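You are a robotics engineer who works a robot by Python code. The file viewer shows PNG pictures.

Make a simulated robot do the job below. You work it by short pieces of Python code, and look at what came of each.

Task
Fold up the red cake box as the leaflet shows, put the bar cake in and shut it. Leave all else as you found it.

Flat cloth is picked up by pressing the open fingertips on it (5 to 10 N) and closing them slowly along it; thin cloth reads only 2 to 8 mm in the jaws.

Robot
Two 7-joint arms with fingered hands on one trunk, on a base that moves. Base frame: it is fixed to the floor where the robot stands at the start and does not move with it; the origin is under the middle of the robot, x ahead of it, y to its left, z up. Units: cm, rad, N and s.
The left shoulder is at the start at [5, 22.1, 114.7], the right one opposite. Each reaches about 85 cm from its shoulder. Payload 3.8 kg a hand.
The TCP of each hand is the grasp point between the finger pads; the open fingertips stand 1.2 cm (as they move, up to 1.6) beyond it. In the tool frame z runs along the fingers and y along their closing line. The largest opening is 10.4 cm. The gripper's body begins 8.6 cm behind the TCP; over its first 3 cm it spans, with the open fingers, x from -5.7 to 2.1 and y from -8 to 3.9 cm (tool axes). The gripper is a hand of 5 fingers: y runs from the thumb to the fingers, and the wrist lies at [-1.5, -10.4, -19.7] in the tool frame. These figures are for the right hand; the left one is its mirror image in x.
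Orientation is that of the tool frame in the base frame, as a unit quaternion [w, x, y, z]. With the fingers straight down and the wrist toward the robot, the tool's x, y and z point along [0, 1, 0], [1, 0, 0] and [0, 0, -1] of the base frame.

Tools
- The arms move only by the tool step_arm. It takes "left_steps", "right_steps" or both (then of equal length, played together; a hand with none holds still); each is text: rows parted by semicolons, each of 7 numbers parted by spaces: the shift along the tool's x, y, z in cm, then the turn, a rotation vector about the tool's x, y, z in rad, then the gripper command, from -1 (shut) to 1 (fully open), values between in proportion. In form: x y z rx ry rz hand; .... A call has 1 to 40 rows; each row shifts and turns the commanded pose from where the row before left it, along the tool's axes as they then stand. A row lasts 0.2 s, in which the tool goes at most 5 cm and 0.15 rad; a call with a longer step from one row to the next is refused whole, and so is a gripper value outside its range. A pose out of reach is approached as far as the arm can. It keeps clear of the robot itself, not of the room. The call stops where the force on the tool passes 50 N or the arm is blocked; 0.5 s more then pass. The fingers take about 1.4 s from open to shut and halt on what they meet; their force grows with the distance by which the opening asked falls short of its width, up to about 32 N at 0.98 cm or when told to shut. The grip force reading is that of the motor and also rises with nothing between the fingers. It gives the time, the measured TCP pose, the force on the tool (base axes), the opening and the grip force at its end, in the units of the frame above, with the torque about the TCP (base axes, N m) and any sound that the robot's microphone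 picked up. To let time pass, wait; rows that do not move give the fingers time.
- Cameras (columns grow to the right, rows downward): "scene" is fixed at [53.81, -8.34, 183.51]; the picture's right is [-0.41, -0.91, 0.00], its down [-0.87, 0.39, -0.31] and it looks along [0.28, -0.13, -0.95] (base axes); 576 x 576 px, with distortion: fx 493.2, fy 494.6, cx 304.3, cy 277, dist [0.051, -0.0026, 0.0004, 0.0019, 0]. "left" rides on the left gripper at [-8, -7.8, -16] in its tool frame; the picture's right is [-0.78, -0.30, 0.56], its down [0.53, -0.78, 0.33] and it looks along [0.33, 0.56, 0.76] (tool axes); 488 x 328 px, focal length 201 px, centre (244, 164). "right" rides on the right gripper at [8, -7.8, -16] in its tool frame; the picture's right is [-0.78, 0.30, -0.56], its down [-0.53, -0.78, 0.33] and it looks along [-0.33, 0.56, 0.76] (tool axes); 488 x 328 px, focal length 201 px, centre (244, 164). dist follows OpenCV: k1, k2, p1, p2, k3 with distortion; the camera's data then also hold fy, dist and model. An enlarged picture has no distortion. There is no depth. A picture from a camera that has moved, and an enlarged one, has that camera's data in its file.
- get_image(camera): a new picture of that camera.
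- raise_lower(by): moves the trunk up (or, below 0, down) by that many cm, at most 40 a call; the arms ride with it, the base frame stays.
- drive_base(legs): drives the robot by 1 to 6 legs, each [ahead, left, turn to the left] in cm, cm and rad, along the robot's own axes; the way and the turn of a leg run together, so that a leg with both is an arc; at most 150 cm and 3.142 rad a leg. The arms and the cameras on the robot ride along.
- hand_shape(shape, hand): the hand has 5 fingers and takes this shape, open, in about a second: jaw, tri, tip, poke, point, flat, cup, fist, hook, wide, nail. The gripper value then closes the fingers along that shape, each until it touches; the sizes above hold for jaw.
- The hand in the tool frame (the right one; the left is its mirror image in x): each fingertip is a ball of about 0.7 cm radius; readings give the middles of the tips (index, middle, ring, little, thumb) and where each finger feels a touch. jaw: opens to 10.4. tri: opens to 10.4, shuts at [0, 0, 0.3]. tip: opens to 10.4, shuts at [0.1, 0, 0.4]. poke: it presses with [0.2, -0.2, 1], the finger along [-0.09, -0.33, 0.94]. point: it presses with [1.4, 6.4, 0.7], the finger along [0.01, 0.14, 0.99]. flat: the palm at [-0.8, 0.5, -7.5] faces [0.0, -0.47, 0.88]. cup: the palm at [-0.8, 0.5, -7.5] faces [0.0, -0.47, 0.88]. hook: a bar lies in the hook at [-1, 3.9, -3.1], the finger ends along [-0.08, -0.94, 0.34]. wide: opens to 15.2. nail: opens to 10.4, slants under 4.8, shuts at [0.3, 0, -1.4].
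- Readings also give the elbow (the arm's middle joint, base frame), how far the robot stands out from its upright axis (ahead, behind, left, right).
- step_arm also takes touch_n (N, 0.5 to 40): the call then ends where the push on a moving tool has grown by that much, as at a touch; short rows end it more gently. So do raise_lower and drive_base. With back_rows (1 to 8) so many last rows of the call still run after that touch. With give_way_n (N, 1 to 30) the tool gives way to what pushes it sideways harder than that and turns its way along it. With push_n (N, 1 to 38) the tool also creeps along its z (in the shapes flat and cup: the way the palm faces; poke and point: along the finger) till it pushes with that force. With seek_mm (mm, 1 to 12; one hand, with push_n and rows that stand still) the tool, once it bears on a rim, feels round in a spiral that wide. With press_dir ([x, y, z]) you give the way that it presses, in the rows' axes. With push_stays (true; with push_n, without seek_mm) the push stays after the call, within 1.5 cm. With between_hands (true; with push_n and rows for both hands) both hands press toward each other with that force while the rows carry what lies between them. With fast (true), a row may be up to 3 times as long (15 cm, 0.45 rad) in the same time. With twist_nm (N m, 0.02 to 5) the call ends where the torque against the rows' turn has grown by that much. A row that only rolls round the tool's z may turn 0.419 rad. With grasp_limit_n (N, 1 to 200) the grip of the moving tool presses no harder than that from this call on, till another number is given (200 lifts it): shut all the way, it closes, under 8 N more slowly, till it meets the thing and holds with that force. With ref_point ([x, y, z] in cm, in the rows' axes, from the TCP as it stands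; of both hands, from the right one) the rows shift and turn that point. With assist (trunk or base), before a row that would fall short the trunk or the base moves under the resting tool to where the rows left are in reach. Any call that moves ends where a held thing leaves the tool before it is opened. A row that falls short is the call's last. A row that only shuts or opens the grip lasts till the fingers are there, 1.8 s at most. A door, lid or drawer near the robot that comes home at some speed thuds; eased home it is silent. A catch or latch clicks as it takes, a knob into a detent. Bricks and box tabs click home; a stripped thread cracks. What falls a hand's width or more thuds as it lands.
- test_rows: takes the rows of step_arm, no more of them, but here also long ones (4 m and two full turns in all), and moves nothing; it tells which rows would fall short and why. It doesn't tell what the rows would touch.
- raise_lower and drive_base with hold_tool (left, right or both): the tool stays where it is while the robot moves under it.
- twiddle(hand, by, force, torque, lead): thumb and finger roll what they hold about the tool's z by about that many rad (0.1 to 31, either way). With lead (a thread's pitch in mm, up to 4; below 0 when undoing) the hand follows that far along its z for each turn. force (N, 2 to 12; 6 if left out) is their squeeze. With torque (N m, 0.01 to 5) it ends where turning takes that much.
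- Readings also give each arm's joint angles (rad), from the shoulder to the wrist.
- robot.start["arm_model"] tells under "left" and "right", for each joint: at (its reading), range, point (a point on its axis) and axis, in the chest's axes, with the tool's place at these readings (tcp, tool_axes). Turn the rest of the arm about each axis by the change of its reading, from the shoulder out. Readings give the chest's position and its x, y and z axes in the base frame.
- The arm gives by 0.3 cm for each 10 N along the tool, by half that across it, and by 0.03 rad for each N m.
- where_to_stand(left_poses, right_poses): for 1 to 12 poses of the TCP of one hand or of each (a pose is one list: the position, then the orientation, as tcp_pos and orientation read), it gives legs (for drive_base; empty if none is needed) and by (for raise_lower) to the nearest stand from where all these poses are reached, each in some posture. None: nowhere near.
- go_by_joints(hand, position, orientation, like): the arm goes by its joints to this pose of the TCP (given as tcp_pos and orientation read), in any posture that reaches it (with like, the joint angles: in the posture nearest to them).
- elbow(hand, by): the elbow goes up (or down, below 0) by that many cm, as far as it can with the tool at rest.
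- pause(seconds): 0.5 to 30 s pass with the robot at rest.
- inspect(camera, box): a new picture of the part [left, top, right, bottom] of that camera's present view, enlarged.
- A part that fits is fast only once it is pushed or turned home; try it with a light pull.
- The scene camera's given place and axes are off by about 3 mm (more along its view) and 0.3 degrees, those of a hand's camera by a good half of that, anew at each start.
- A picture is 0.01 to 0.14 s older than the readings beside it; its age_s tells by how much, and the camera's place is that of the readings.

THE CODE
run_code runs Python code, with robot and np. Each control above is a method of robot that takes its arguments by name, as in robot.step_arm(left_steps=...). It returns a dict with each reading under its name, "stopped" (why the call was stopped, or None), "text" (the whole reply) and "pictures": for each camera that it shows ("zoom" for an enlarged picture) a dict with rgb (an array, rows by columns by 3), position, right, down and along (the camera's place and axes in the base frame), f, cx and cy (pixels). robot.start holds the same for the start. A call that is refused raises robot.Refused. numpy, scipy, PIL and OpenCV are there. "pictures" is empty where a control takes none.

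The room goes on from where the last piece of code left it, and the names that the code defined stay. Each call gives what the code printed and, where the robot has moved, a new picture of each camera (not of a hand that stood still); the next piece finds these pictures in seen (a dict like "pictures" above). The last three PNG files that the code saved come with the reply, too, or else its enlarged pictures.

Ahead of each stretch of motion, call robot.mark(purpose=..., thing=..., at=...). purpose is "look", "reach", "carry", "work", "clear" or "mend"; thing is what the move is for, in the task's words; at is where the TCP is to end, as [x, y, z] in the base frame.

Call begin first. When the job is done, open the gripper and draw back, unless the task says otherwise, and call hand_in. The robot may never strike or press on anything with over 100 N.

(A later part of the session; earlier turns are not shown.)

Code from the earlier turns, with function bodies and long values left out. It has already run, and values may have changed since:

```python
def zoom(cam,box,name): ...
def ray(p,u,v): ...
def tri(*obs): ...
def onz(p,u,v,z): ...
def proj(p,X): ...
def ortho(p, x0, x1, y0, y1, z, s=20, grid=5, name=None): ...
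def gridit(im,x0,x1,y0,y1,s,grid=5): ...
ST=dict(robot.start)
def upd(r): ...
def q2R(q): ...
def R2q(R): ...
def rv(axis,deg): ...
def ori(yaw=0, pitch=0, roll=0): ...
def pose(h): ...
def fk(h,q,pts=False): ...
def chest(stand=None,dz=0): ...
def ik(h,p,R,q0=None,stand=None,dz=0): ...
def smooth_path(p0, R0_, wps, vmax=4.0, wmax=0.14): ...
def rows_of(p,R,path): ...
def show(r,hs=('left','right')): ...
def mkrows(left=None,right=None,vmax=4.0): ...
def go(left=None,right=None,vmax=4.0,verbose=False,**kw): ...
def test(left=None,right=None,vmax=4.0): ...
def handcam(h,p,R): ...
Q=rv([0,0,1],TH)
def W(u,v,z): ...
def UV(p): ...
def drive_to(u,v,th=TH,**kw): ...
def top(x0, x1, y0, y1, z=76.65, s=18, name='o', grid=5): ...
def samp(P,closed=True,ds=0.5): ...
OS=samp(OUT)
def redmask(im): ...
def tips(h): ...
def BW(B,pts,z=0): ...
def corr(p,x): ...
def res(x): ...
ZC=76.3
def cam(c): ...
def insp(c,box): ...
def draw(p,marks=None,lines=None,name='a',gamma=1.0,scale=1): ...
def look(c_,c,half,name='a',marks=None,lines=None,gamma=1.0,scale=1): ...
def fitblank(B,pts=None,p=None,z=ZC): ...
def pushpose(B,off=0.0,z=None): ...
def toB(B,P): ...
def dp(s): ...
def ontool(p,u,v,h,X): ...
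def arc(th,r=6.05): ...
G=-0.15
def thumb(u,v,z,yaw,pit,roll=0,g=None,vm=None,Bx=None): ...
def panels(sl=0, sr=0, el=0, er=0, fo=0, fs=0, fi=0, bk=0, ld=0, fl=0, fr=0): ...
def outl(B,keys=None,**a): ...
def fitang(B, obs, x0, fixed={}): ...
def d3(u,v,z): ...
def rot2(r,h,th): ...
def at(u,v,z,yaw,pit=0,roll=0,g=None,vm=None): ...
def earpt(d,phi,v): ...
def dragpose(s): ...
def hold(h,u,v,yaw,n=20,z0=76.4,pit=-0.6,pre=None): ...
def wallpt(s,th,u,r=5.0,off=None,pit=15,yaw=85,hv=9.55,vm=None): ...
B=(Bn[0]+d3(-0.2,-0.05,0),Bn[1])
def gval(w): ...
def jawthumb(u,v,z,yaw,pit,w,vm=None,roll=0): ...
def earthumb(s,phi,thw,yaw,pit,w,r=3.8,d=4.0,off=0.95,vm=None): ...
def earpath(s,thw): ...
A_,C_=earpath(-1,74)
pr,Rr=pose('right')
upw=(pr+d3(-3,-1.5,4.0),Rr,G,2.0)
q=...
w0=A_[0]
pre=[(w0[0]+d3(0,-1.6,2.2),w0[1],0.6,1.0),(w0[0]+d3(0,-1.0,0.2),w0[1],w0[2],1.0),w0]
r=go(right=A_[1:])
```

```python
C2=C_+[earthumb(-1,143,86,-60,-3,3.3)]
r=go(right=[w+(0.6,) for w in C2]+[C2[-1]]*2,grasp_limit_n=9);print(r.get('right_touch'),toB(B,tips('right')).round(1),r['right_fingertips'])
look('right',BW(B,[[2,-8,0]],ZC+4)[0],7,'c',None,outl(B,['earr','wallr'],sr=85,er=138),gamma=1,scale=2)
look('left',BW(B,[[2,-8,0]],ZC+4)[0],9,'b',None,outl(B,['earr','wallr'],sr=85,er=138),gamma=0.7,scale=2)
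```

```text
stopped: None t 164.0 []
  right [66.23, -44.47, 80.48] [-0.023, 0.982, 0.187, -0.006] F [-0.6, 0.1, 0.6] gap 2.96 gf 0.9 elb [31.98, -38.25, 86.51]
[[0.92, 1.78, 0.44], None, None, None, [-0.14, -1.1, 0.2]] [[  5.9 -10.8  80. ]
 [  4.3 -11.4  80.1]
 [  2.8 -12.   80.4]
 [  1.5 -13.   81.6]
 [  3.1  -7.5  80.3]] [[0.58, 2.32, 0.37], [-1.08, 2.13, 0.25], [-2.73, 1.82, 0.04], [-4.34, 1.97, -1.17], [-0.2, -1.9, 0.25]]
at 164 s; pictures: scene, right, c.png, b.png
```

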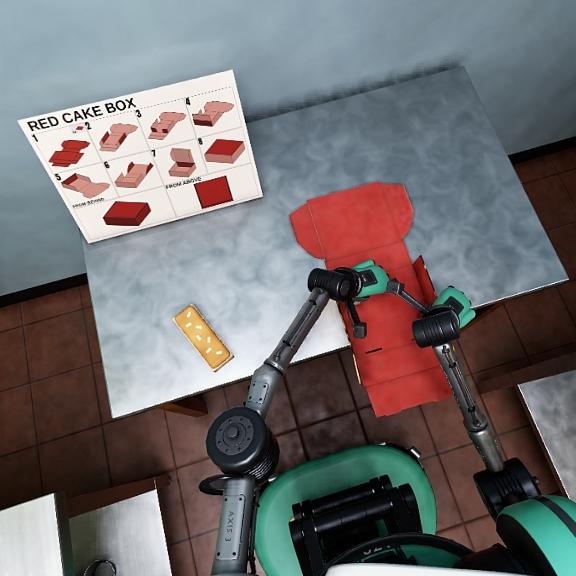

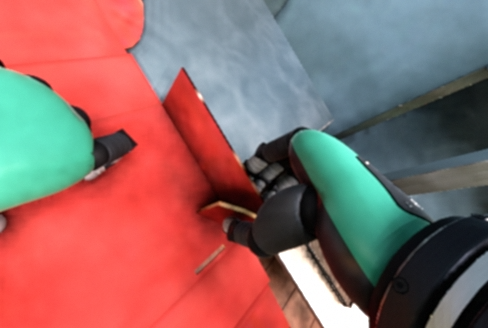

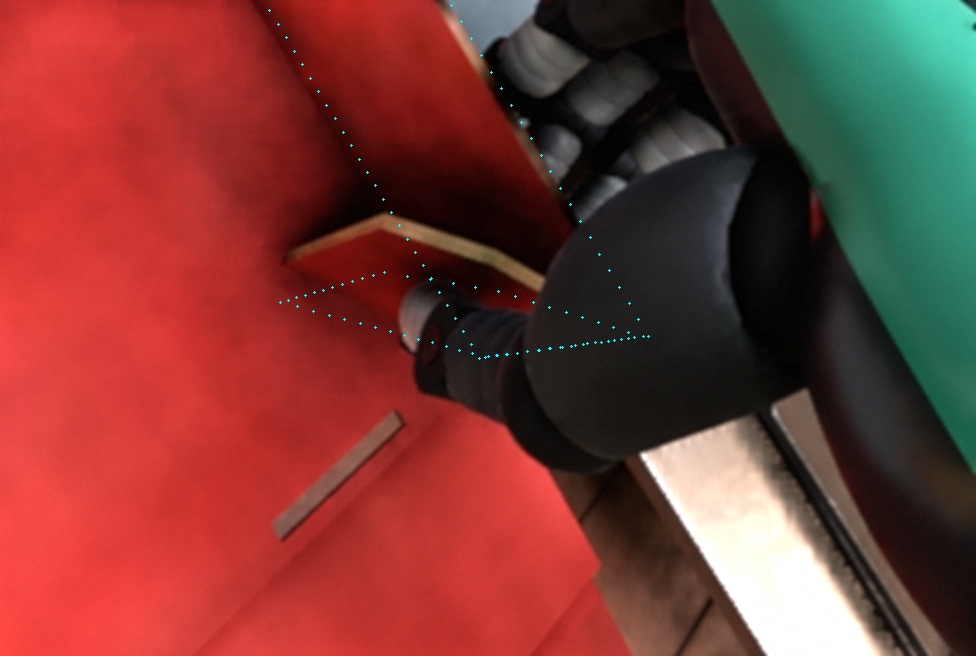

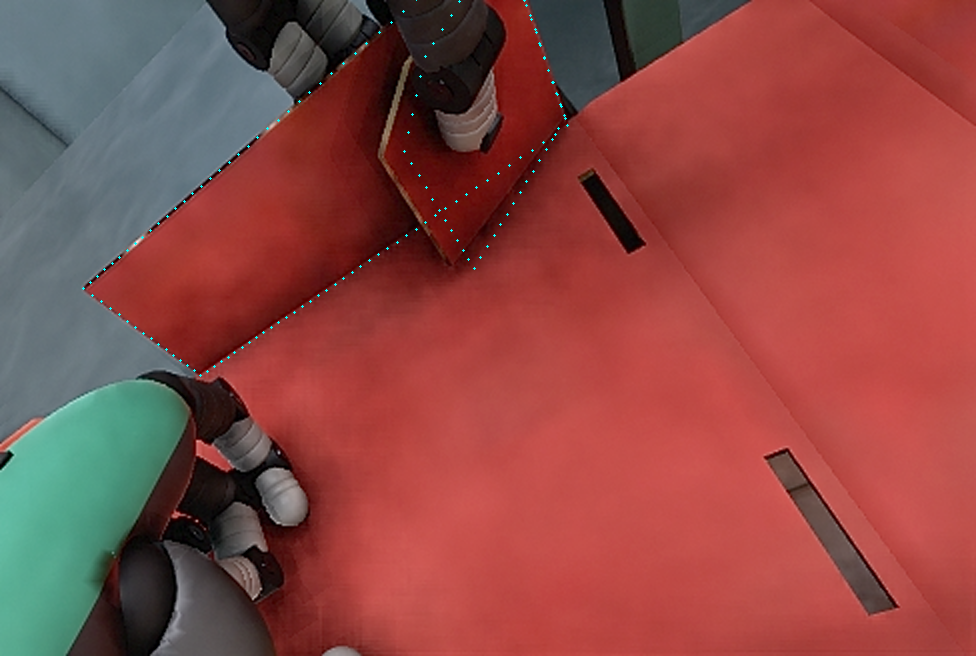

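```python
rel=[earthumb(-1,*a) for a in[(130,83,-60,-3,4.3),(112,78,-60,-3,5.8),(96,74,-58,0,7.2),(84,74,-52,5,7.8)]]
rel+=[(rel[-1][0]+d3(-0.3,0,2.5),rel[-1][1],0.45,1.5),(rel[-1][0]+d3(0,0,5.5),rel[-1][1],0.3,2)]
robot.mark(purpose="clear",thing="right ear",at=rel[-1][0].round(1).tolist())
r=go(right=[w if len(w)>3 else w+(1.0,) for w in rel]);print(r.get('right_touch'))
look('left',BW(B,[[2,-8,0]],ZC+4)[0],9,'b',None,outl(B,['earr','wallr'],sr=74,er=80),gamma=0.7,scale=2)
look('right',BW(B,[[2,-8,0]],ZC+4)[0],7,'c',None,outl(B,['earr','wallr'],sr=74,er=80),gamma=1,scale=2)
```

```text
stopped: None t 166.9 []
  right [63.63, -45.41, 87.17] [0.043, 0.966, 0.256, 0.01] F [-0.5, -0.6, -0.1] gap 6.99 gf 0.6 elb [29.85, -40.84, 87.36]
None
at 167 s; pictures: scene, right, b.png, c.png
```

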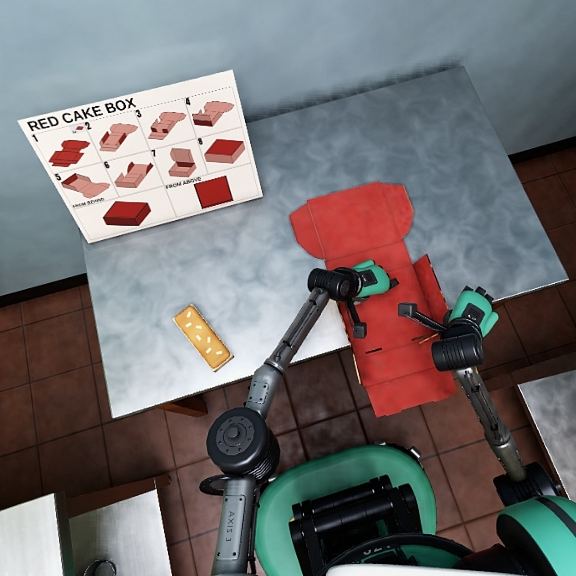

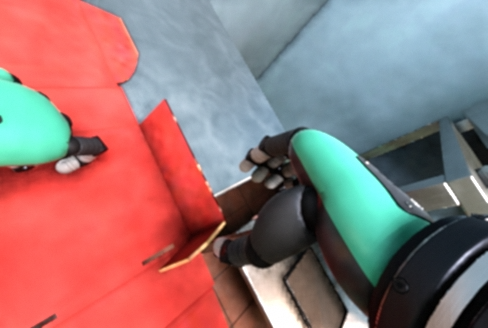

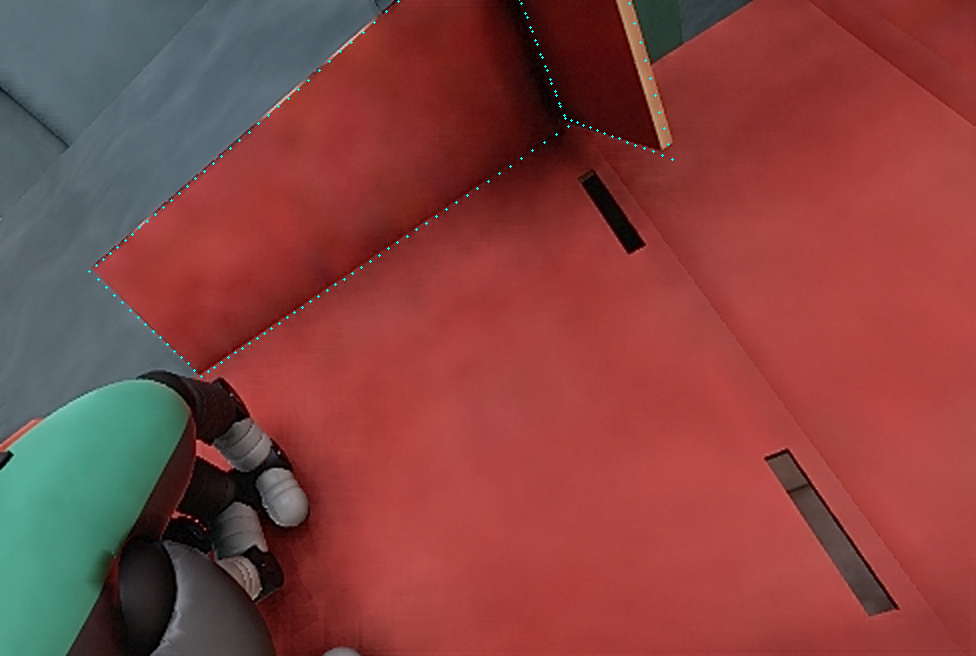

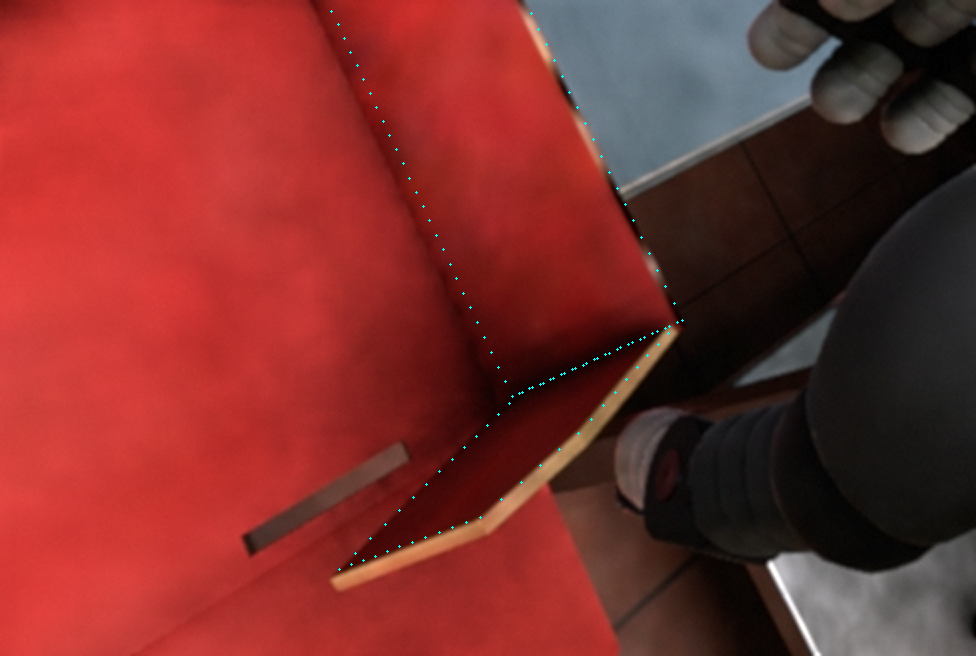

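```python
def sph(w):
    y=w/2+0.7;o=[]
    for X,ex in((-0.6,0),(1.1,0.5),(2.8,0.1)):
        o+=[(X,y,0.35,0.85),(X,y+0.8+ex*.5,-1.0,0.7),(X,y+0.9+ex,-3.4,0.75),(X,3.0,-7.2,0.95)]
    return np.array(o)
def liftpose(th,yaw,pit,vt,rc=9.3,w=6.5,gap=0.0):
    R=ori(yaw,pit);S_=sph(w);P=(R@S_[:,:3].T).T;P=P-P[4]+[0,vt,0]
    t=np.radians(th);m=np.array([-np.sin(t),0,-np.cos(t)]);e=np.array([-np.cos(t),0,np.sin(t)])
    ok=abs(P[:,1])<9.3;dm=np.where(ok,P@m-S_[:,3],99);k=np.argmin(dm)
    sh=m*(0.08+gap-dm[k])+e*(rc-P[k]@e)
    tip=P[4]+sh;tcp=tip-R@S_[4,:3]
    return (BW(B,[tcp],76.15)[0],ori(B[1]+yaw,pit),gval(w))
def pinchpose(F,Th,v=-0.3):
    F,Th=np.array(F,float),np.array(Th,float);d=F-Th;D=np.linalg.norm(d);pit=np.degrees(np.arctan2(d[1],d[0]))
    R=ori(0,pit);c=(F+Th)/2;tcp=np.array([c[0],v,c[1]])-R@[0,-0.05,0.32]
    return (BW(B,[tcp],76.15)[0],ori(B[1],pit),gval(D-1.5))
def frontpath():
    S2=liftpose(0,-65,45,5.5,gap=0.5)
    P0=[(S2[0]+d3(0,8,8),S2[1],S2[2],3),(S2[0]+d3(0,7.5,1),S2[1],S2[2],2.5),(S2[0]+d3(0,5,0),S2[1],S2[2],2),S2+(2,)]
    P1=[liftpose(*a) for a in[(6,-64,45,5.2),(15,-60,46,4.8),(25,-53,47,4.3),(35,-45,48,3.8),(45,-36,50,3.2),(55,-27,51,2.6),(65,-18,52,2),(75,-10,53,1.4,9.6),(84,-3,54,1.0,9.9)]]
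    P2=[pinchpose(*a) for a in[((-0.5,10.15),(-5.1,3.6)),((1.5,10.1),(-3.4,3.8)),((3.0,9.25),(-1.7,3.8)),((3.95,8.15),(-1.0,3.7)),((4.35,6.8),(-0.9,3.6))]]
    P3=[pinchpose(*a) for a in[((4.3,5.3),(-0.9,3.4)),((3.75,3.95),(-0.9,3.0)),((2.75,2.85),(-0.9,2.6)),((1.5,2.3),(-0.9,2.4))]]
    return P0,P1,P2,P3
P0,P1,P2,P3=frontpath()
Al,Cl=earpath(1,81)
q=np.array(ST['left_joint angles'])
for w in Al[::2]+Cl[-1:]+P0+P1[::2]+P2+P3:
    q,e,el,mg=ik('left',w[0],w[1],q);print(toB(B,w[0]).round(1),q.round(2),e,UV(el).round(0),mg)
pl,Rl=pose('left')
test(left=[(pl+[0,0,9],Rl,0),(P0[0][0]+[0,0,6],P0[0][1],0)]+[P0[-1]]+P1[3::3]);
```

```text
[[-2.9  7.9 81.5]] [ 0.74  0.51 -1.1   1.89  1.09 -0.72 -0.38] 0.0 [-23.  18.  94.] 0.62
[[-2.1  6.3 81.8]] [ 0.63  0.43 -1.08  1.97  0.54 -0.77  0.12] 0.0 [-25.  16.  91.] 0.54
[[ 0.1  5.8 82.1]] [ 0.58  0.27 -1.18  1.97 -0.17 -1.09  0.8 ] 0.0 [-27.  12.  89.] 0.54
[[ 2.   6.9 82.2]] [ 0.46 -0.08 -1.15  1.73 -0.69 -1.54  1.14] 0.0 [-29.   1.  88.] 0.32
[[ 2.3  8.7 82.4]] [ 0.56 -0.39 -1.08  1.27 -0.88 -1.95  1.52] 0.01 [-28.  -8.  92.] 0.01
[[ 2.   9.8 80.6]] [ 0.56 -0.4  -0.81  1.34 -0.57 -2.01  1.68] 1.16 [-27.  -8.  92.] 0.0
[[ 3.9  8.8 80.4]] [ 0.71 -0.4  -0.86  1.19 -0.39 -2.01  1.78] 0.73 [-24.  -7.  94.] 0.0
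[[-10.9  15.8  76.6]] [ 0.09  0.83 -0.93  2.05 -0.57  0.17  0.98] 0.0 [-39.  26.  93.] 0.46
[[-10.9  15.3  69.6]] [ 0.06  0.68 -0.92  1.79 -0.44  0.32  0.73] 0.0 [-40.  23.  91.] 0.73
[[-10.9  12.8  68.6]] [ 0.1   0.61 -0.98  1.73 -0.4   0.3   0.67] 0.0 [-39.  21.  90.] 0.79
[[-10.9   7.8  68.6]] [ 0.16  0.49 -1.05  1.67 -0.39  0.22  0.63] 0.0 [-37.  17.  88.] 0.84
[[-10.9   7.5  70.1]] [ 0.15  0.5  -1.05  1.73 -0.36  0.16  0.61] 0.0 [-38.  18.  88.] 0.78
[[-11.6   6.   73.4]] [-0.13  0.35 -0.87  1.85 -0.3   0.06  0.31] 0.0 [-45.  14.  87.] 0.66
[[-9.3  4.  76.2]] [-0.1   0.24 -1.01  1.82  1.43  0.39 -1.48] 0.0 [-45.  11.  87.] 0.64
[[-7.6  1.8 79.9]] [ 0.05  0.08 -1.24  1.71  1.56  0.91 -1.62] 0.0 [-41.   6.  86.] 0.49
[[-4.7  0.  82.9]] [ 0.16 -0.14 -1.3   1.5   1.57  1.24 -1.64] 0.0 [-38.  -1.  87.] 0.26
[[-3.  -0.3 83.2]] [ 0.23 -0.19 -1.31  1.42  1.59  1.3  -1.62] 0.0 [-37.  -2.  87.] 0.21
[[-1.2 -0.3 83.3]] [ 0.28 -0.2  -1.3   1.42  1.7   1.3  -1.66] 0.0 [-35.  -2.  87.] 0.2
[[ 0.4 -0.3 82.9]] [ 0.34 -0.2  -1.28  1.41  1.8   1.3  -1.69] 0.0 [-34.  -2.  88.] 0.2
[[ 1.3 -0.3 82.3]] [ 0.37 -0.21 -1.26  1.44  1.98  1.31 -1.78] 0.0 [-32.  -2.  88.] 0.19
[[ 1.6 -0.3 81.6]] [ 0.41 -0.24 -1.21  1.48  2.2   1.36 -1.91] 0.0 [-31.  -3.  89.] 0.17
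[[ 1.6 -0.3 80.8]] [ 0.46 -0.27 -1.14  1.48  2.42  1.42 -2.02] 0.0 [-30.  -4.  89.] 0.13
[[ 1.4 -0.3 79.9]] [ 0.49 -0.3  -1.08  1.45  2.57  1.47 -2.08] 0.01 [-30.  -5.  90.] 0.1
[[ 1.  -0.3 79.2]] [ 0.51 -0.34 -1.02  1.42  2.68  1.52 -2.14] 0.01 [-28.  -6.  91.] 0.06
[[ 0.4 -0.3 78.8]] [ 0.52 -0.37 -0.97  1.38  2.76  1.56 -2.18] 0.01 [-28.  -7.  91.] 0.03
every row is in reach
left fingertips at the last pose, as now bent (base frame): [[56.6, -32.4, 82.1], [52.9, -29.4, 81.6], [52.8, -27.6, 81.9], [53.0, -26.3, 82.2], [53.3, -30.7, 77.5]]
at 167 s; pictures: scene
```

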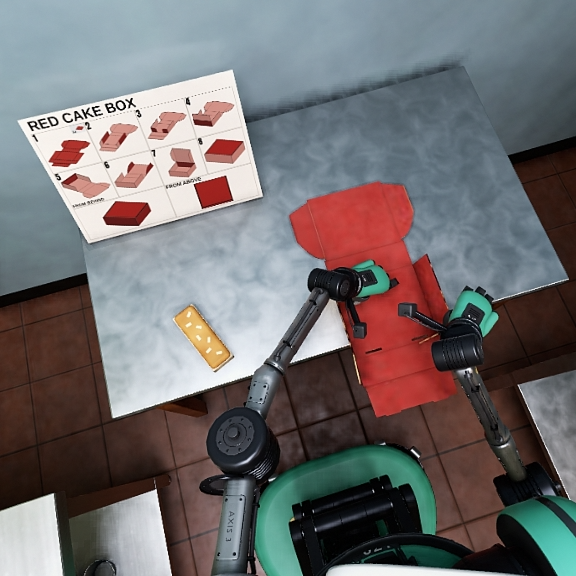

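```python
def straddle(s,u,vf,zf,w,pit=-25,vm=None):
    # finger-tip centres at (u,vf,zf); thumb outside the wall on side s
    R=ori(B[1]-s*90,pit);o=(BW(B,[[u,vf,0]],zf)[0]-R@np.array([0.25*s,w/2+0.7,0.38]),R,gval(w))
    return o+(vm,) if vm else o
pl,Rl=pose('left');pr,Rr=pose('right')
robot.mark(purpose="clear",thing="floor panel of the box",at=at(2,19,86,0)[0].round(1).tolist())
r=go(left=[(pl+[0,0,0.6],Rl,G,0.3)])
pl,Rl=pose('left')
Lw=[(pl+[0,0,2],Rl,G,2),(pl+d3(-0.5,0.5,7.5),Rl,G,2.8),at(7,11,86,-78,10,vm=3),at(-2,19,86,-78,20,vm=3)]
Rw=[straddle(-1,12,-5.5,88,7.8,pit=-5,vm=3.0),straddle(-1,14.3,-4.3,83.5,7.8,pit=-22,vm=2)]
t=test(Lw,Rw+[straddle(-1,14.3,-4.3,77,7.8)])
if 'short' not in t['text']:
    r=go(Lw,Rw);print(r['right_joint angles'],UV(r['right_elbow']),r['right_fingertips'])
    Bn=fitblank(B,OS[(OS[:,0]>23)|(OS[:,0]<-6.3)])
```

```text
stopped: None t 167.8 []
  left [76.4, -34.46, 75.46] [-0.003, 1.0, 0.002, 0.002] F [1.4, 0.0, 6.6] gap 4.07 gf 0.0 elb [57.12, 0.48, 103.64]
every row is in reach
left fingertips at the last pose, as now bent (base frame): [[63.9, -17.5, 88.1], [64.8, -13.6, 90.2], [66.4, -12.9, 90.9], [67.4, -12.6, 91.4], [63.7, -12.8, 86.4]]
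right fingertips at the last pose, as now bent (base frame): [[75.9, -41.5, 77.2], [77.6, -41.7, 77.2], [79.3, -41.8, 77.5], [80.9, -41.3, 78.6], [75.4, -49.0, 80.8]]
stopped: None t 173.2 []
  left [64.12, -15.54, 85.59] [0.167, 0.985, 0.032, 0.004] F [-0.4, -0.3, 0.2] gap 4.38 gf 0.1 elb [51.94, 30.69, 105.5]
  right [76.09, -45.16, 85.56] [-0.012, 0.069, 0.979, -0.191] F [-0.9, 0.5, 0.0] gap 8.05 gf 0.1 elb [45.12, -49.72, 99.73]
[0.983, 0.569, -0.515, 1.288, 1.049, -1.792, -1.232] [-19.25338639 -52.5927173   99.73      ] [[0.62, 4.6, 0.43], [-1.1, 4.59, 0.43], [-2.79, 4.64, 0.11], [-4.17, 4.78, -1.41], [0.0, -4.75, 0.36]]
blank [ 63.46 -34.74  -8.13] uv [ -2.97 -35.4    0.  ] rel yaw -0.83 inl 0.72
at 173 s; pictures: scene, right, left, fit.png
```

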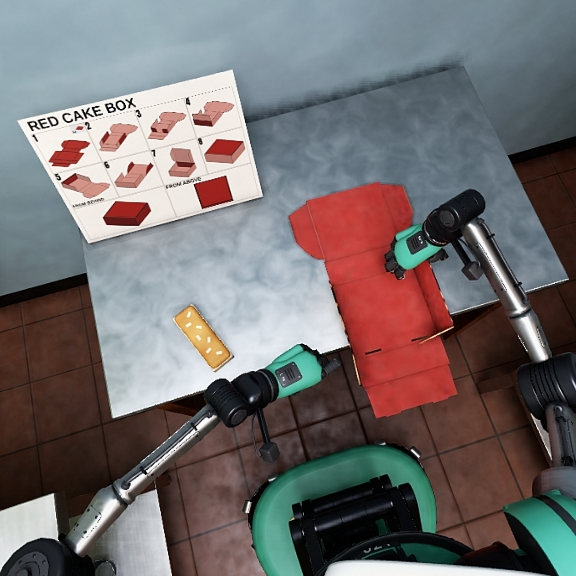

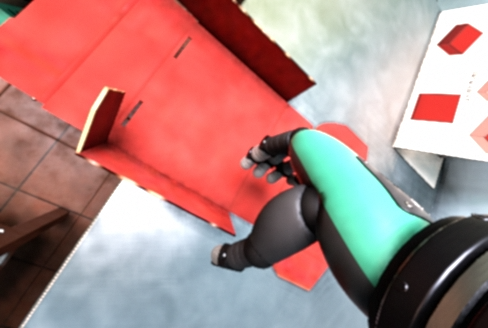

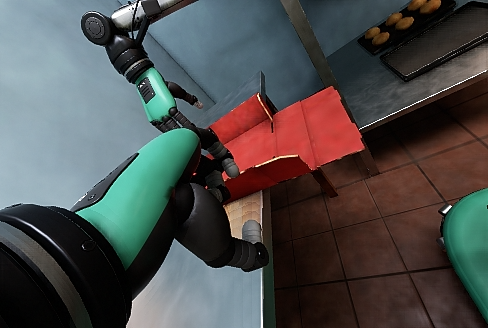

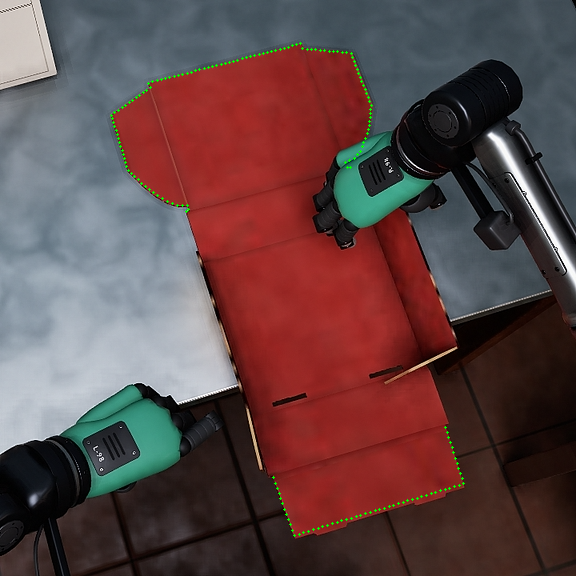

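```python
B=(Bn[0]+d3(-0.15,-0.05,0),Bn[1]);Qb=rv([0,0,1],B[1])
robot.mark(purpose="reach",thing="box, to hold it down",at=straddle(-1,14.3,-4.3,77.1,5.7)[0].round(1).tolist())
r=go(right=[straddle(-1,14.3,-4.3,77.9,7.8,vm=2)])
r=go(right=[straddle(-1,14.3,-4.3,76.6,7.8,vm=0.3)],touch_n=3);print(r.get('right_touch'),toB(B,tips('right')).round(2))
p,R=pose('right');dn=(R.T@[0,0,-1]).tolist()
wp=[(p+R@[0,(7.8-w)/2,0],R,gval(w)) for w in(7.8,7.4,7.0,6.6,6.2,5.7,5.7)]
r=go(right=wp,push_n=6,press_dir=dn,push_stays=True);print(r.get('right_touch'),toB(B,tips('right')).round(2))
look('right',BW(B,[[8,-8,0]],ZC+3)[0],11,'c',None,outl(B,['earr','wallr'],sr=85,er=80),gamma=1,scale=2)
```

```text
stopped: None t 174.3 []
  right [75.91, -44.89, 80.17] [-0.016, 0.07, 0.974, -0.214] F [0.2, 0.3, 0.7] gap 8.05 gf 0.1 elb [44.84, -48.85, 98.46]
stopped: stopped in row 5 (right hand): the force on the tool changed by as much as was asked; the commanded pose now lies on the row's line, as far along as the tool got t 175.8 []
  right [75.99, -45.07, 79.31] [-0.017, 0.07, 0.974, -0.214] F [0.1, -0.8, 0.2] gap 7.38 gf 9.3 elb [44.73, -48.9, 98.41]
[None, None, None, None, [0.02, -3.24, -1.25]] [[ 13.45  -5.02  77.16]
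 [ 15.09  -4.83  77.12]
 [ 16.9   -4.71  77.6 ]
 [ 18.21  -4.09  78.65]
 [ 13.99 -11.74  80.42]]
stopped: None t 177.8 []
  right [76.18, -44.14, 78.7] [-0.016, 0.069, 0.974, -0.217] F [0.0, -0.4, 2.1] gap 4.44 gf 1.4 elb [44.59, -48.15, 98.17]
[[1.01, 3.2, 1.22], None, None, None, [0.13, -2.69, -2.56]] [[13.48 -4.87 77.06]
 [15.24 -4.72 76.91]
 [16.83 -4.79 77.49]
 [18.26 -4.23 78.53]
 [13.99 -9.74 79.52]]
at 178 s; pictures: scene, right, c.png
```

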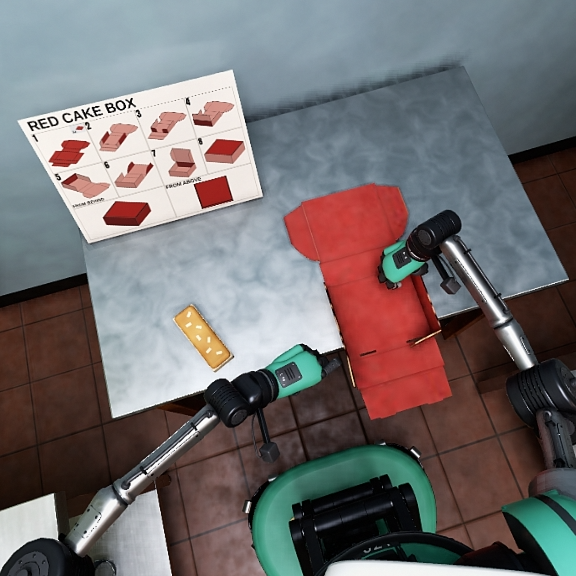

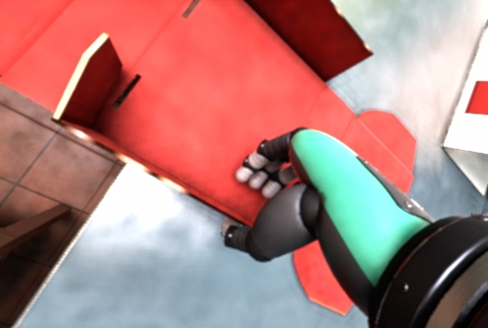

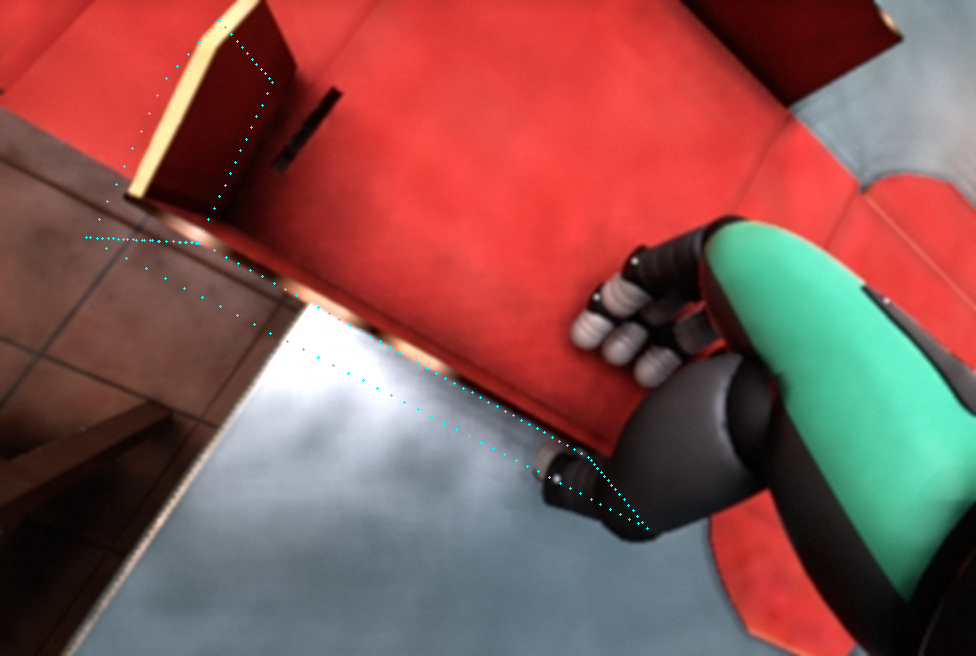

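```python
p,R=pose('right');GH=gval(5.7)
r=go(right=[(p,R,GH)]*5,push_n=8,press_dir=dn,push_stays=True);print(r.get('right_touch'),r['right_fingertips'])
Bn=fitblank(B,OS[((OS[:,0]>17.5)&(OS[:,1]>-5))|(OS[:,0]<-6.3)]);B=(Bn[0]+d3(-0.15,-0.05,0),Bn[1]);Qb=rv([0,0,1],B[1])
print(toB(B,tips('right')).round(2))
look('scene',BW(B,[[6,0,0]],ZC+3)[0],15,'a',None,outl(B,['earr','wallr','walll','earl'],sr=85,er=80,sl=81,el=-4),gamma=0.8,scale=1.6)
look('left',BW(B,[[4,-8,0]],ZC+3)[0],9,'b',None,outl(B,['earr','wallr'],sr=85,er=80),gamma=0.8,scale=2)
```

```text
stopped: None t 179.1 []
  right [76.24, -43.9, 78.52] [-0.015, 0.07, 0.974, -0.214] F [-0.1, 0.3, 8.5] gap 4.25 gf 0.5 elb [44.94, -48.13, 98.06]
[[0.99, 2.79, 1.08], [-1.06, 3.16, 0.97], None, None, [0.06, -2.95, -2.83]] [[0.63, 2.78, 0.34], [-1.13, 2.97, 0.4], [-2.74, 2.5, 0.03], [-4.23, 2.77, -1.23], [0.04, -2.71, 0.18]]
blank [ 63.34 -33.52  -8.02] uv [ -3.24 -34.2    0.  ] rel yaw -0.72 inl 0.63
[[ 13.75  -6.05  77.05]
 [ 15.51  -5.91  76.91]
 [ 17.12  -6.18  77.45]
 [ 18.61  -5.42  78.48]
 [ 14.32 -10.97  79.49]]
at 179 s; pictures: scene, fit.png, a.png, b.png
```

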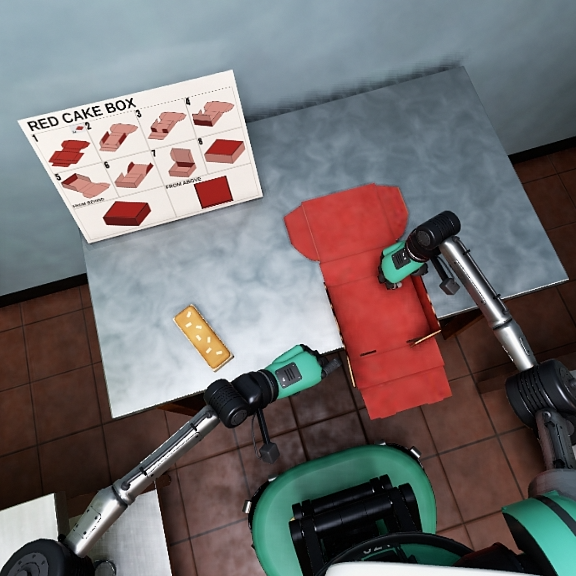

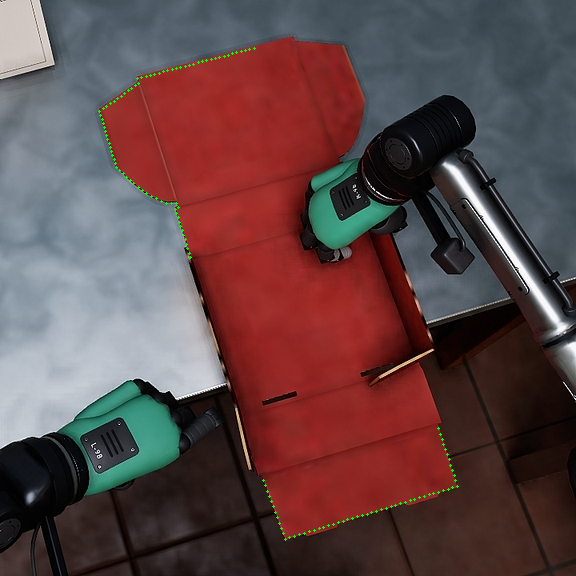

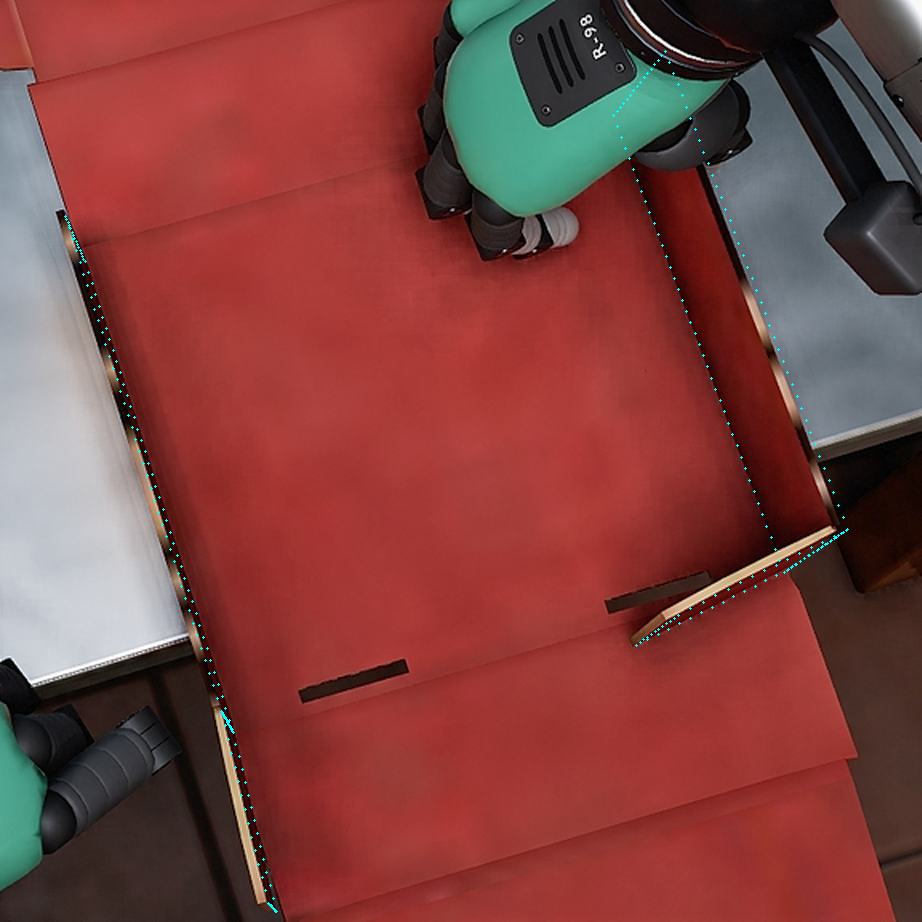

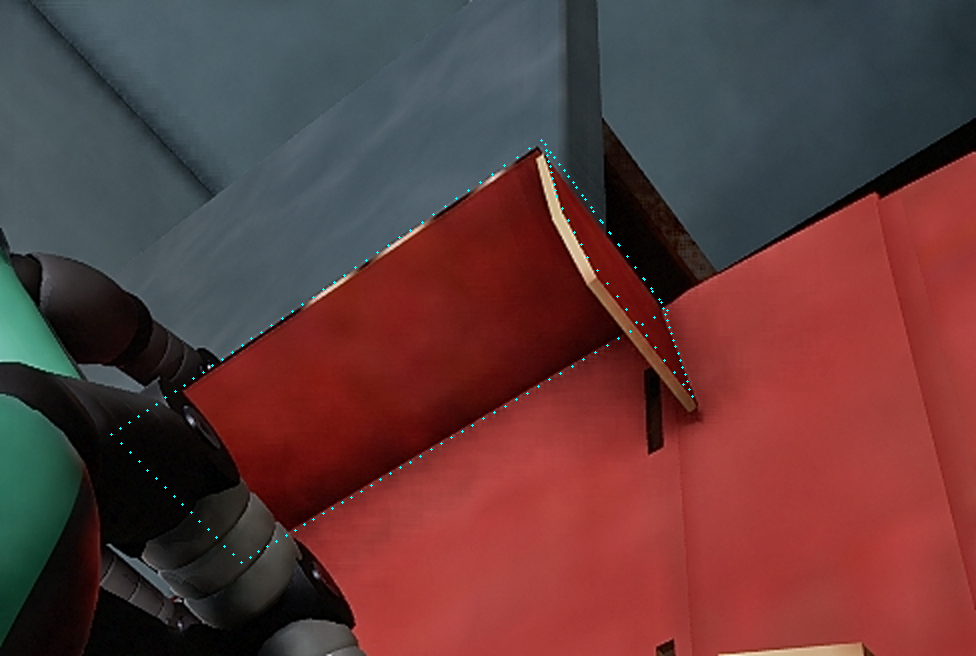

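```python
p,R=pose('right');d=Q@np.array([0,10,0.])
robot.mark(purpose="carry",thing="red cake box",at=(p+d).round(1).tolist())
r=go(right=[(p+d*s,R,GH) for s in(0.03,0.09,0.18,0.3,0.43,0.57,0.7,0.82,0.91,0.97,1)],push_n=8,press_dir=dn,push_stays=True);print(r.get('right_touch'))
p,R=pose('right')
r=go(right=[(p,R,GH)]*4,push_n=18,press_dir=dn,push_stays=True);print(r.get('right_touch'),r['right_fingertips'])
Bn=fitblank((B[0]+d,B[1]),OS[((OS[:,0]>17.5)&(OS[:,1]>-5))|(OS[:,0]<-6.3)]);B=(Bn[0]+d3(-0.1,0.05,0),Bn[1]);Qb=rv([0,0,1],B[1])
print(toB(B,tips('right')).round(2),toB(B,tips('left')).round(2))
look('scene',BW(B,[[6,0,0]],ZC+3)[0],15,'a',None,outl(B,['earr','wallr','walll','earl'],sr=85,er=80,sl=81,el=-4),gamma=0.8,scale=1.6)
```

```text
stopped: None t 181.7 []
  right [77.45, -34.24, 78.23] [-0.015, 0.07, 0.974, -0.215] F [-0.7, -2.8, 7.7] gap 4.1 gf 0.2 elb [47.16, -43.75, 96.95]
[[0.92, 2.52, 1.1], [-1.09, 3.04, 0.89], None, None, [0.13, -2.96, -2.93]]
stopped: None t 182.8 []
  right [77.45, -34.09, 78.17] [-0.014, 0.069, 0.975, -0.212] F [-1.4, -2.3, 17.3] gap 4.16 gf 0.5 elb [46.96, -43.58, 97.36]
[[0.99, 2.32, 1.12], [-0.91, 2.89, 0.76], None, None, [0.09, -3.08, -2.94]] [[0.58, 2.35, 0.23], [-1.15, 2.58, 0.22], [-2.74, 2.5, 0.03], [-4.23, 2.77, -1.23], [-0.03, -2.8, 0.23]]
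blank [ 64.54 -24.52  -6.65] uv [ -3.19 -25.13   0.  ] rel yaw 0.65 inl 0.72
[[ 13.5   -6.    76.98]
 [ 15.24  -5.83  76.9 ]
 [ 16.83  -5.87  77.11]
 [ 18.33  -5.14  78.15]
 [ 13.99 -10.7   79.12]] [[-0.98  6.62 88.04]
 [-0.74 10.85 90.06]
 [ 0.63 11.74 90.71]
 [ 1.65 12.19 91.24]
 [-2.04 12.11 86.05]]
at 183 s; pictures: scene, right, fit.png, a.png
```

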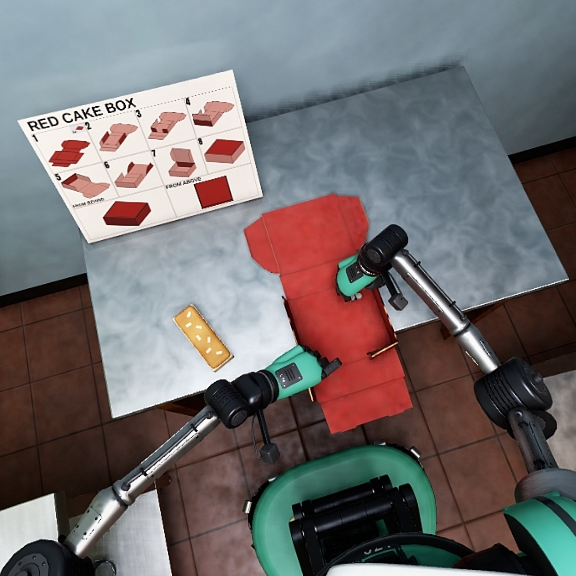

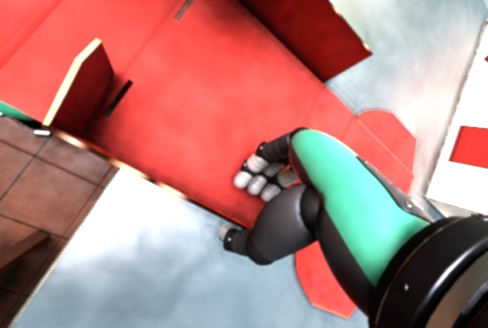

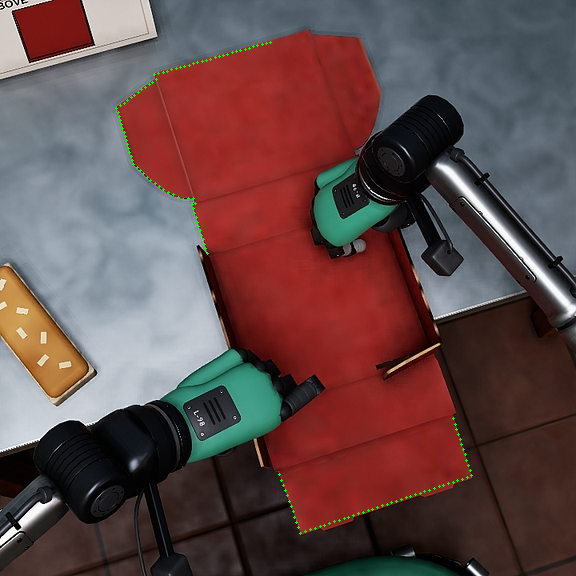

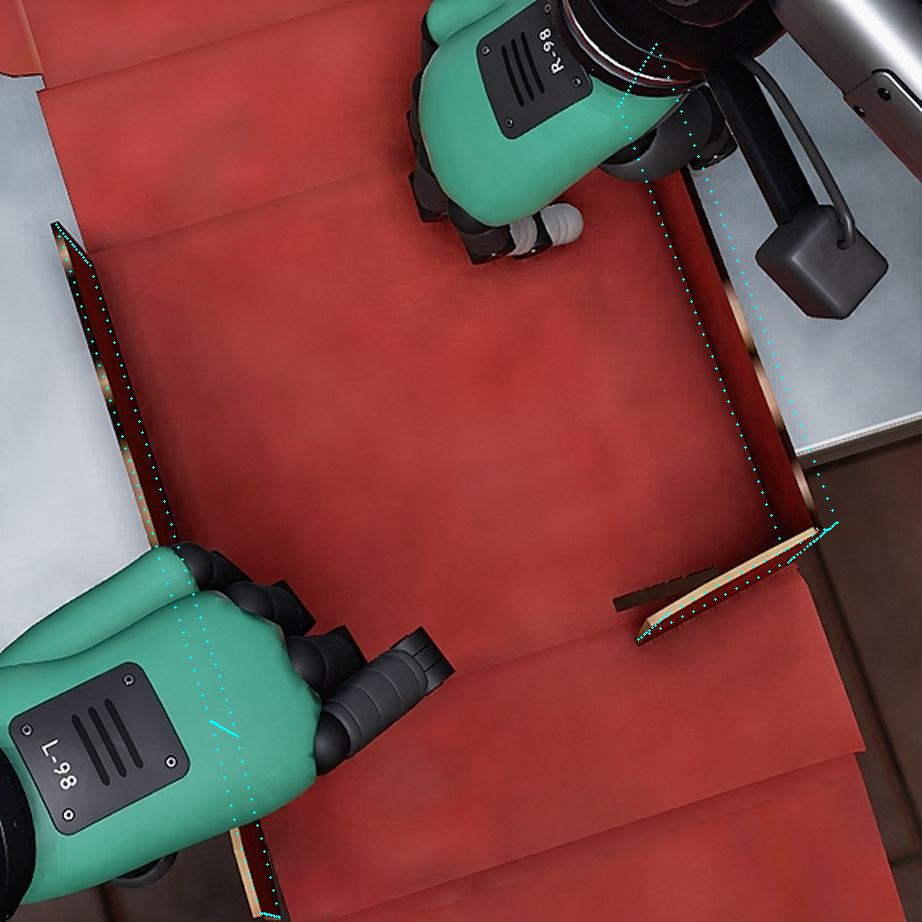

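```python
Al,Cl=earpath(1,81)
Al[0]=earthumb(1,-9,81,78,22,6.5)
robot.mark(purpose="reach",thing="left ear",at=Al[0][0].round(1).tolist())
r=upd(robot.hand_shape(shape='jaw',hand='left'))
w0=Al[0];pre=[(w0[0]+d3(0,1.6,2.2),w0[1],0.6,1.2),(w0[0]+d3(0,1.0,0.2),w0[1],w0[2],1.0),w0]
t=test(left=pre+Al[1:]+Cl)
if 'short' not in t['text']:
    r=go(left=pre);print(r.get('left_touch'),toB(B,tips('left')).round(1))
    look('left',BW(B,[[0,9,0]],ZC+4)[0],7,'a',None,outl(B,['earl','walll'],sl=81,el=-4),gamma=0.8,scale=2)
```

```text
left hand would fall short: row 28, 29, 33, 35 (row 28: the arm would meet the robot's body; short by 0.2 cm and 0.052 rad; another posture of the arm reaches the last pose; with assist the robot looks for a place from which the rows are in reach)
left fingertips at the last pose, as now bent (base frame): [[73.1, -12.1, 79.6], [71.8, -11.1, 79.6], [70.2, -10.4, 79.8], [69.2, -9.3, 81.7], [65.9, -21.0, 80.4]]
at 184 s; pictures: scene, left
```

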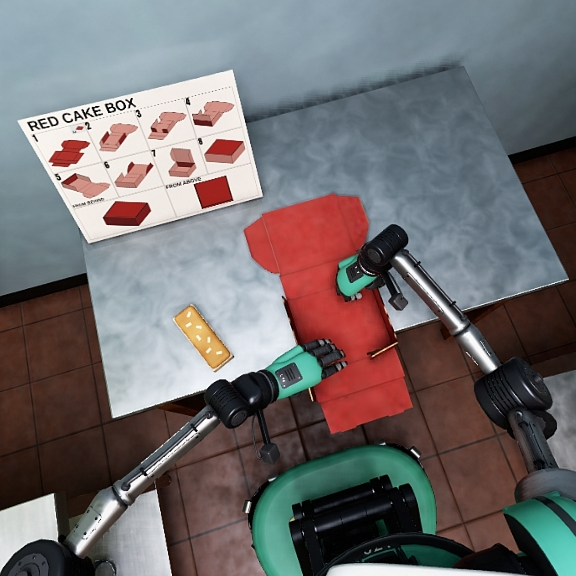

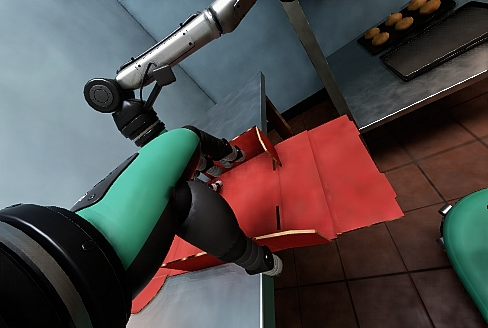

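```python
thw=81
Al=[earthumb(1,*a) for a in [(-9,thw,78,22,6.5),(8,thw,72,22,6.5),(22,thw,62,22,6.5),(36,thw,48,22,6.5),(50,thw,32,22,6.5),(63,thw,14,22,6.5),(75,thw,-5,22,6.5),(85,thw,-24,22,6.5),(92,thw,-38,21,7.3),(96,thw,-47,18,7.3),(98,thw,-47,0,7.3)]]
Cl=[earthumb(1,*a) for a in [(108,82,-47,0,6.6),(119,83,-47,0,5.8),(129,84,-47,0,5.1),(137,85,-47,0,4.6),(144,86,-47,0,4.1)]]
t=test(left=pre+Al[1:]+Cl)
if 'short' not in t['text']:
    r=go(left=pre);print(r.get('left_touch'),toB(B,tips('left')).round(1))
    robot.mark(purpose="work",thing="left ear",at=Cl[-1][0].round(1).tolist())
    t=test(left=Al[1:]+Cl)
    if 'short' not in t['text']:
        r=go(left=Al[1:]);print(r.get('left_touch'),toB(B,tips('left')).round(1),r['left_joint angles'])
    look('left',BW(B,[[2,8,0]],ZC+4)[0],7,'a',None,outl(B,['earl','walll'],sl=81,el=95),gamma=0.8,scale=2)
```

```text
every row is in reach
left fingertips at the last pose, as now bent (base frame): [[74.8, -13.3, 79.9], [74.1, -11.7, 79.9], [73.0, -10.4, 80.3], [71.9, -9.4, 82.2], [65.9, -20.2, 80.2]]
stopped: None t 187.9 []
  left [62.56, -16.12, 81.48] [0.19, 0.981, 0.048, 0.009] F [0.7, 0.9, -0.6] gap 6.58 gf 0.0 elb [50.68, 31.11, 103.29]
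None [[-2.6  4.2 82.6]
 [-0.9  4.5 82.6]
 [ 0.7  5.  83. ]
 [ 2.1  5.7 84.3]
 [-3.6 11.6 79.7]]
every row is in reach
left fingertips at the last pose, as now bent (base frame): [[73.8, -14.3, 79.9], [72.8, -12.9, 79.9], [71.7, -11.6, 80.3], [70.9, -10.4, 81.6], [67.4, -18.9, 80.0]]
stopped: None t 193.8 []
  left [68.64, -15.58, 80.62] [0.002, 0.421, 0.907, -0.002] F [-0.9, 0.1, -0.2] gap 7.41 gf 0.1 elb [42.56, 4.37, 88.28]
[None, None, None, None, [-0.55, -3.91, 0.3]] [[ 6.5 12.1 80.2]
 [ 5.3 13.3 80.2]
 [ 4.1 14.4 80.7]
 [ 3.1 15.5 82.1]
 [ 0.1  6.1 80.3]] [0.452, -0.124, -0.787, 1.731, -0.564, -2.002, 1.367]
at 194 s; pictures: scene, left, a.png
```

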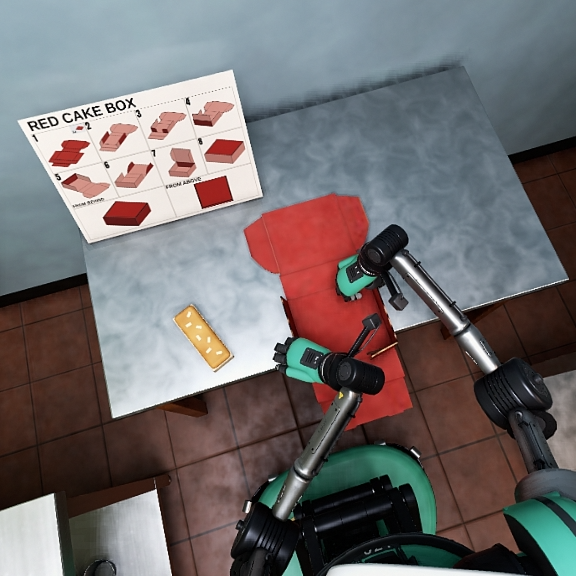

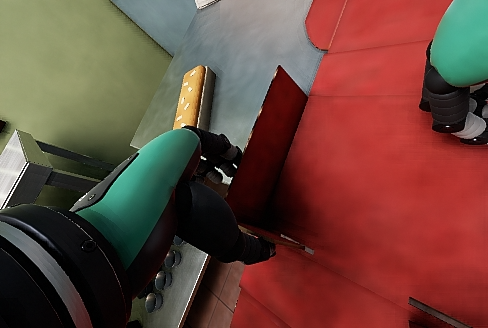

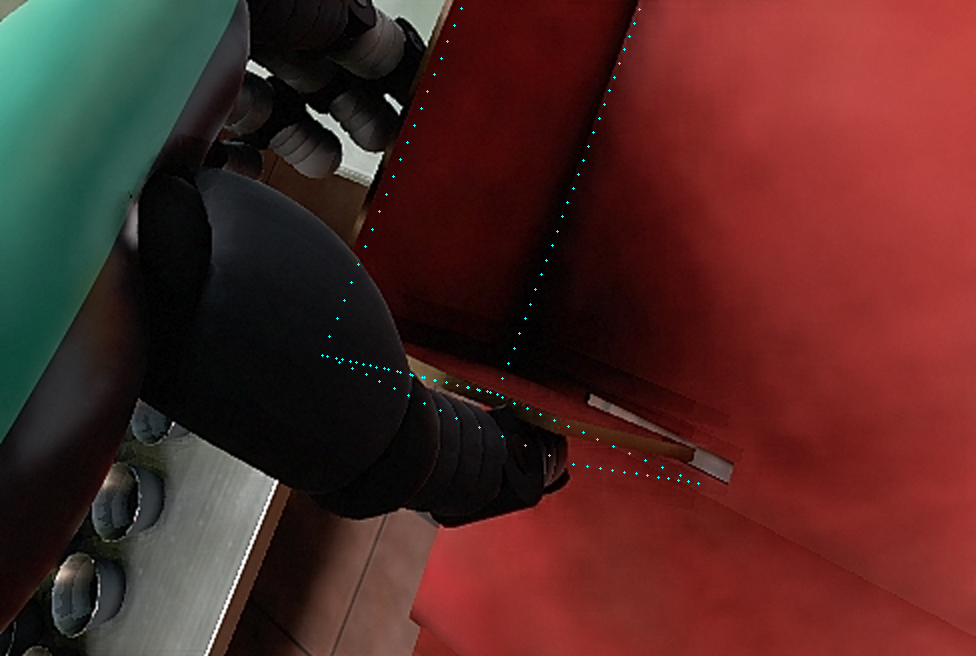

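```python
r=go(left=[w+(0.7,) for w in Cl]+[Cl[-1]]*2);print(r.get('left_touch'),toB(B,tips('left')).round(1),r['left_fingertips'])
look('left',BW(B,[[2,8,0]],ZC+4)[0],7,'a',None,outl(B,['earl','walll'],sl=85,el=143),gamma=0.7,scale=2)
```

```text
stopped: None t 195.7 []
  left [70.21, -16.21, 80.6] [0.0, 0.42, 0.907, 0.0] F [0.2, 0.3, 0.7] gap 2.99 gf 1.0 elb [44.86, 4.44, 89.16]
[[-0.99, 1.89, 0.39], None, None, None, [0.25, -1.5, 0.28]] [[ 6.8 10.1 80.2]
 [ 5.4 11.2 80.3]
 [ 3.9 12.1 80.7]
 [ 3.  13.3 81.8]
 [ 3.3  7.3 80.3]] [[-0.63, 2.29, 0.36], [1.11, 2.17, 0.29], [2.84, 1.78, -0.11], [4.31, 2.03, -1.19], [-0.05, -2.15, 0.33]]
at 196 s; pictures: scene, left, a.png
```

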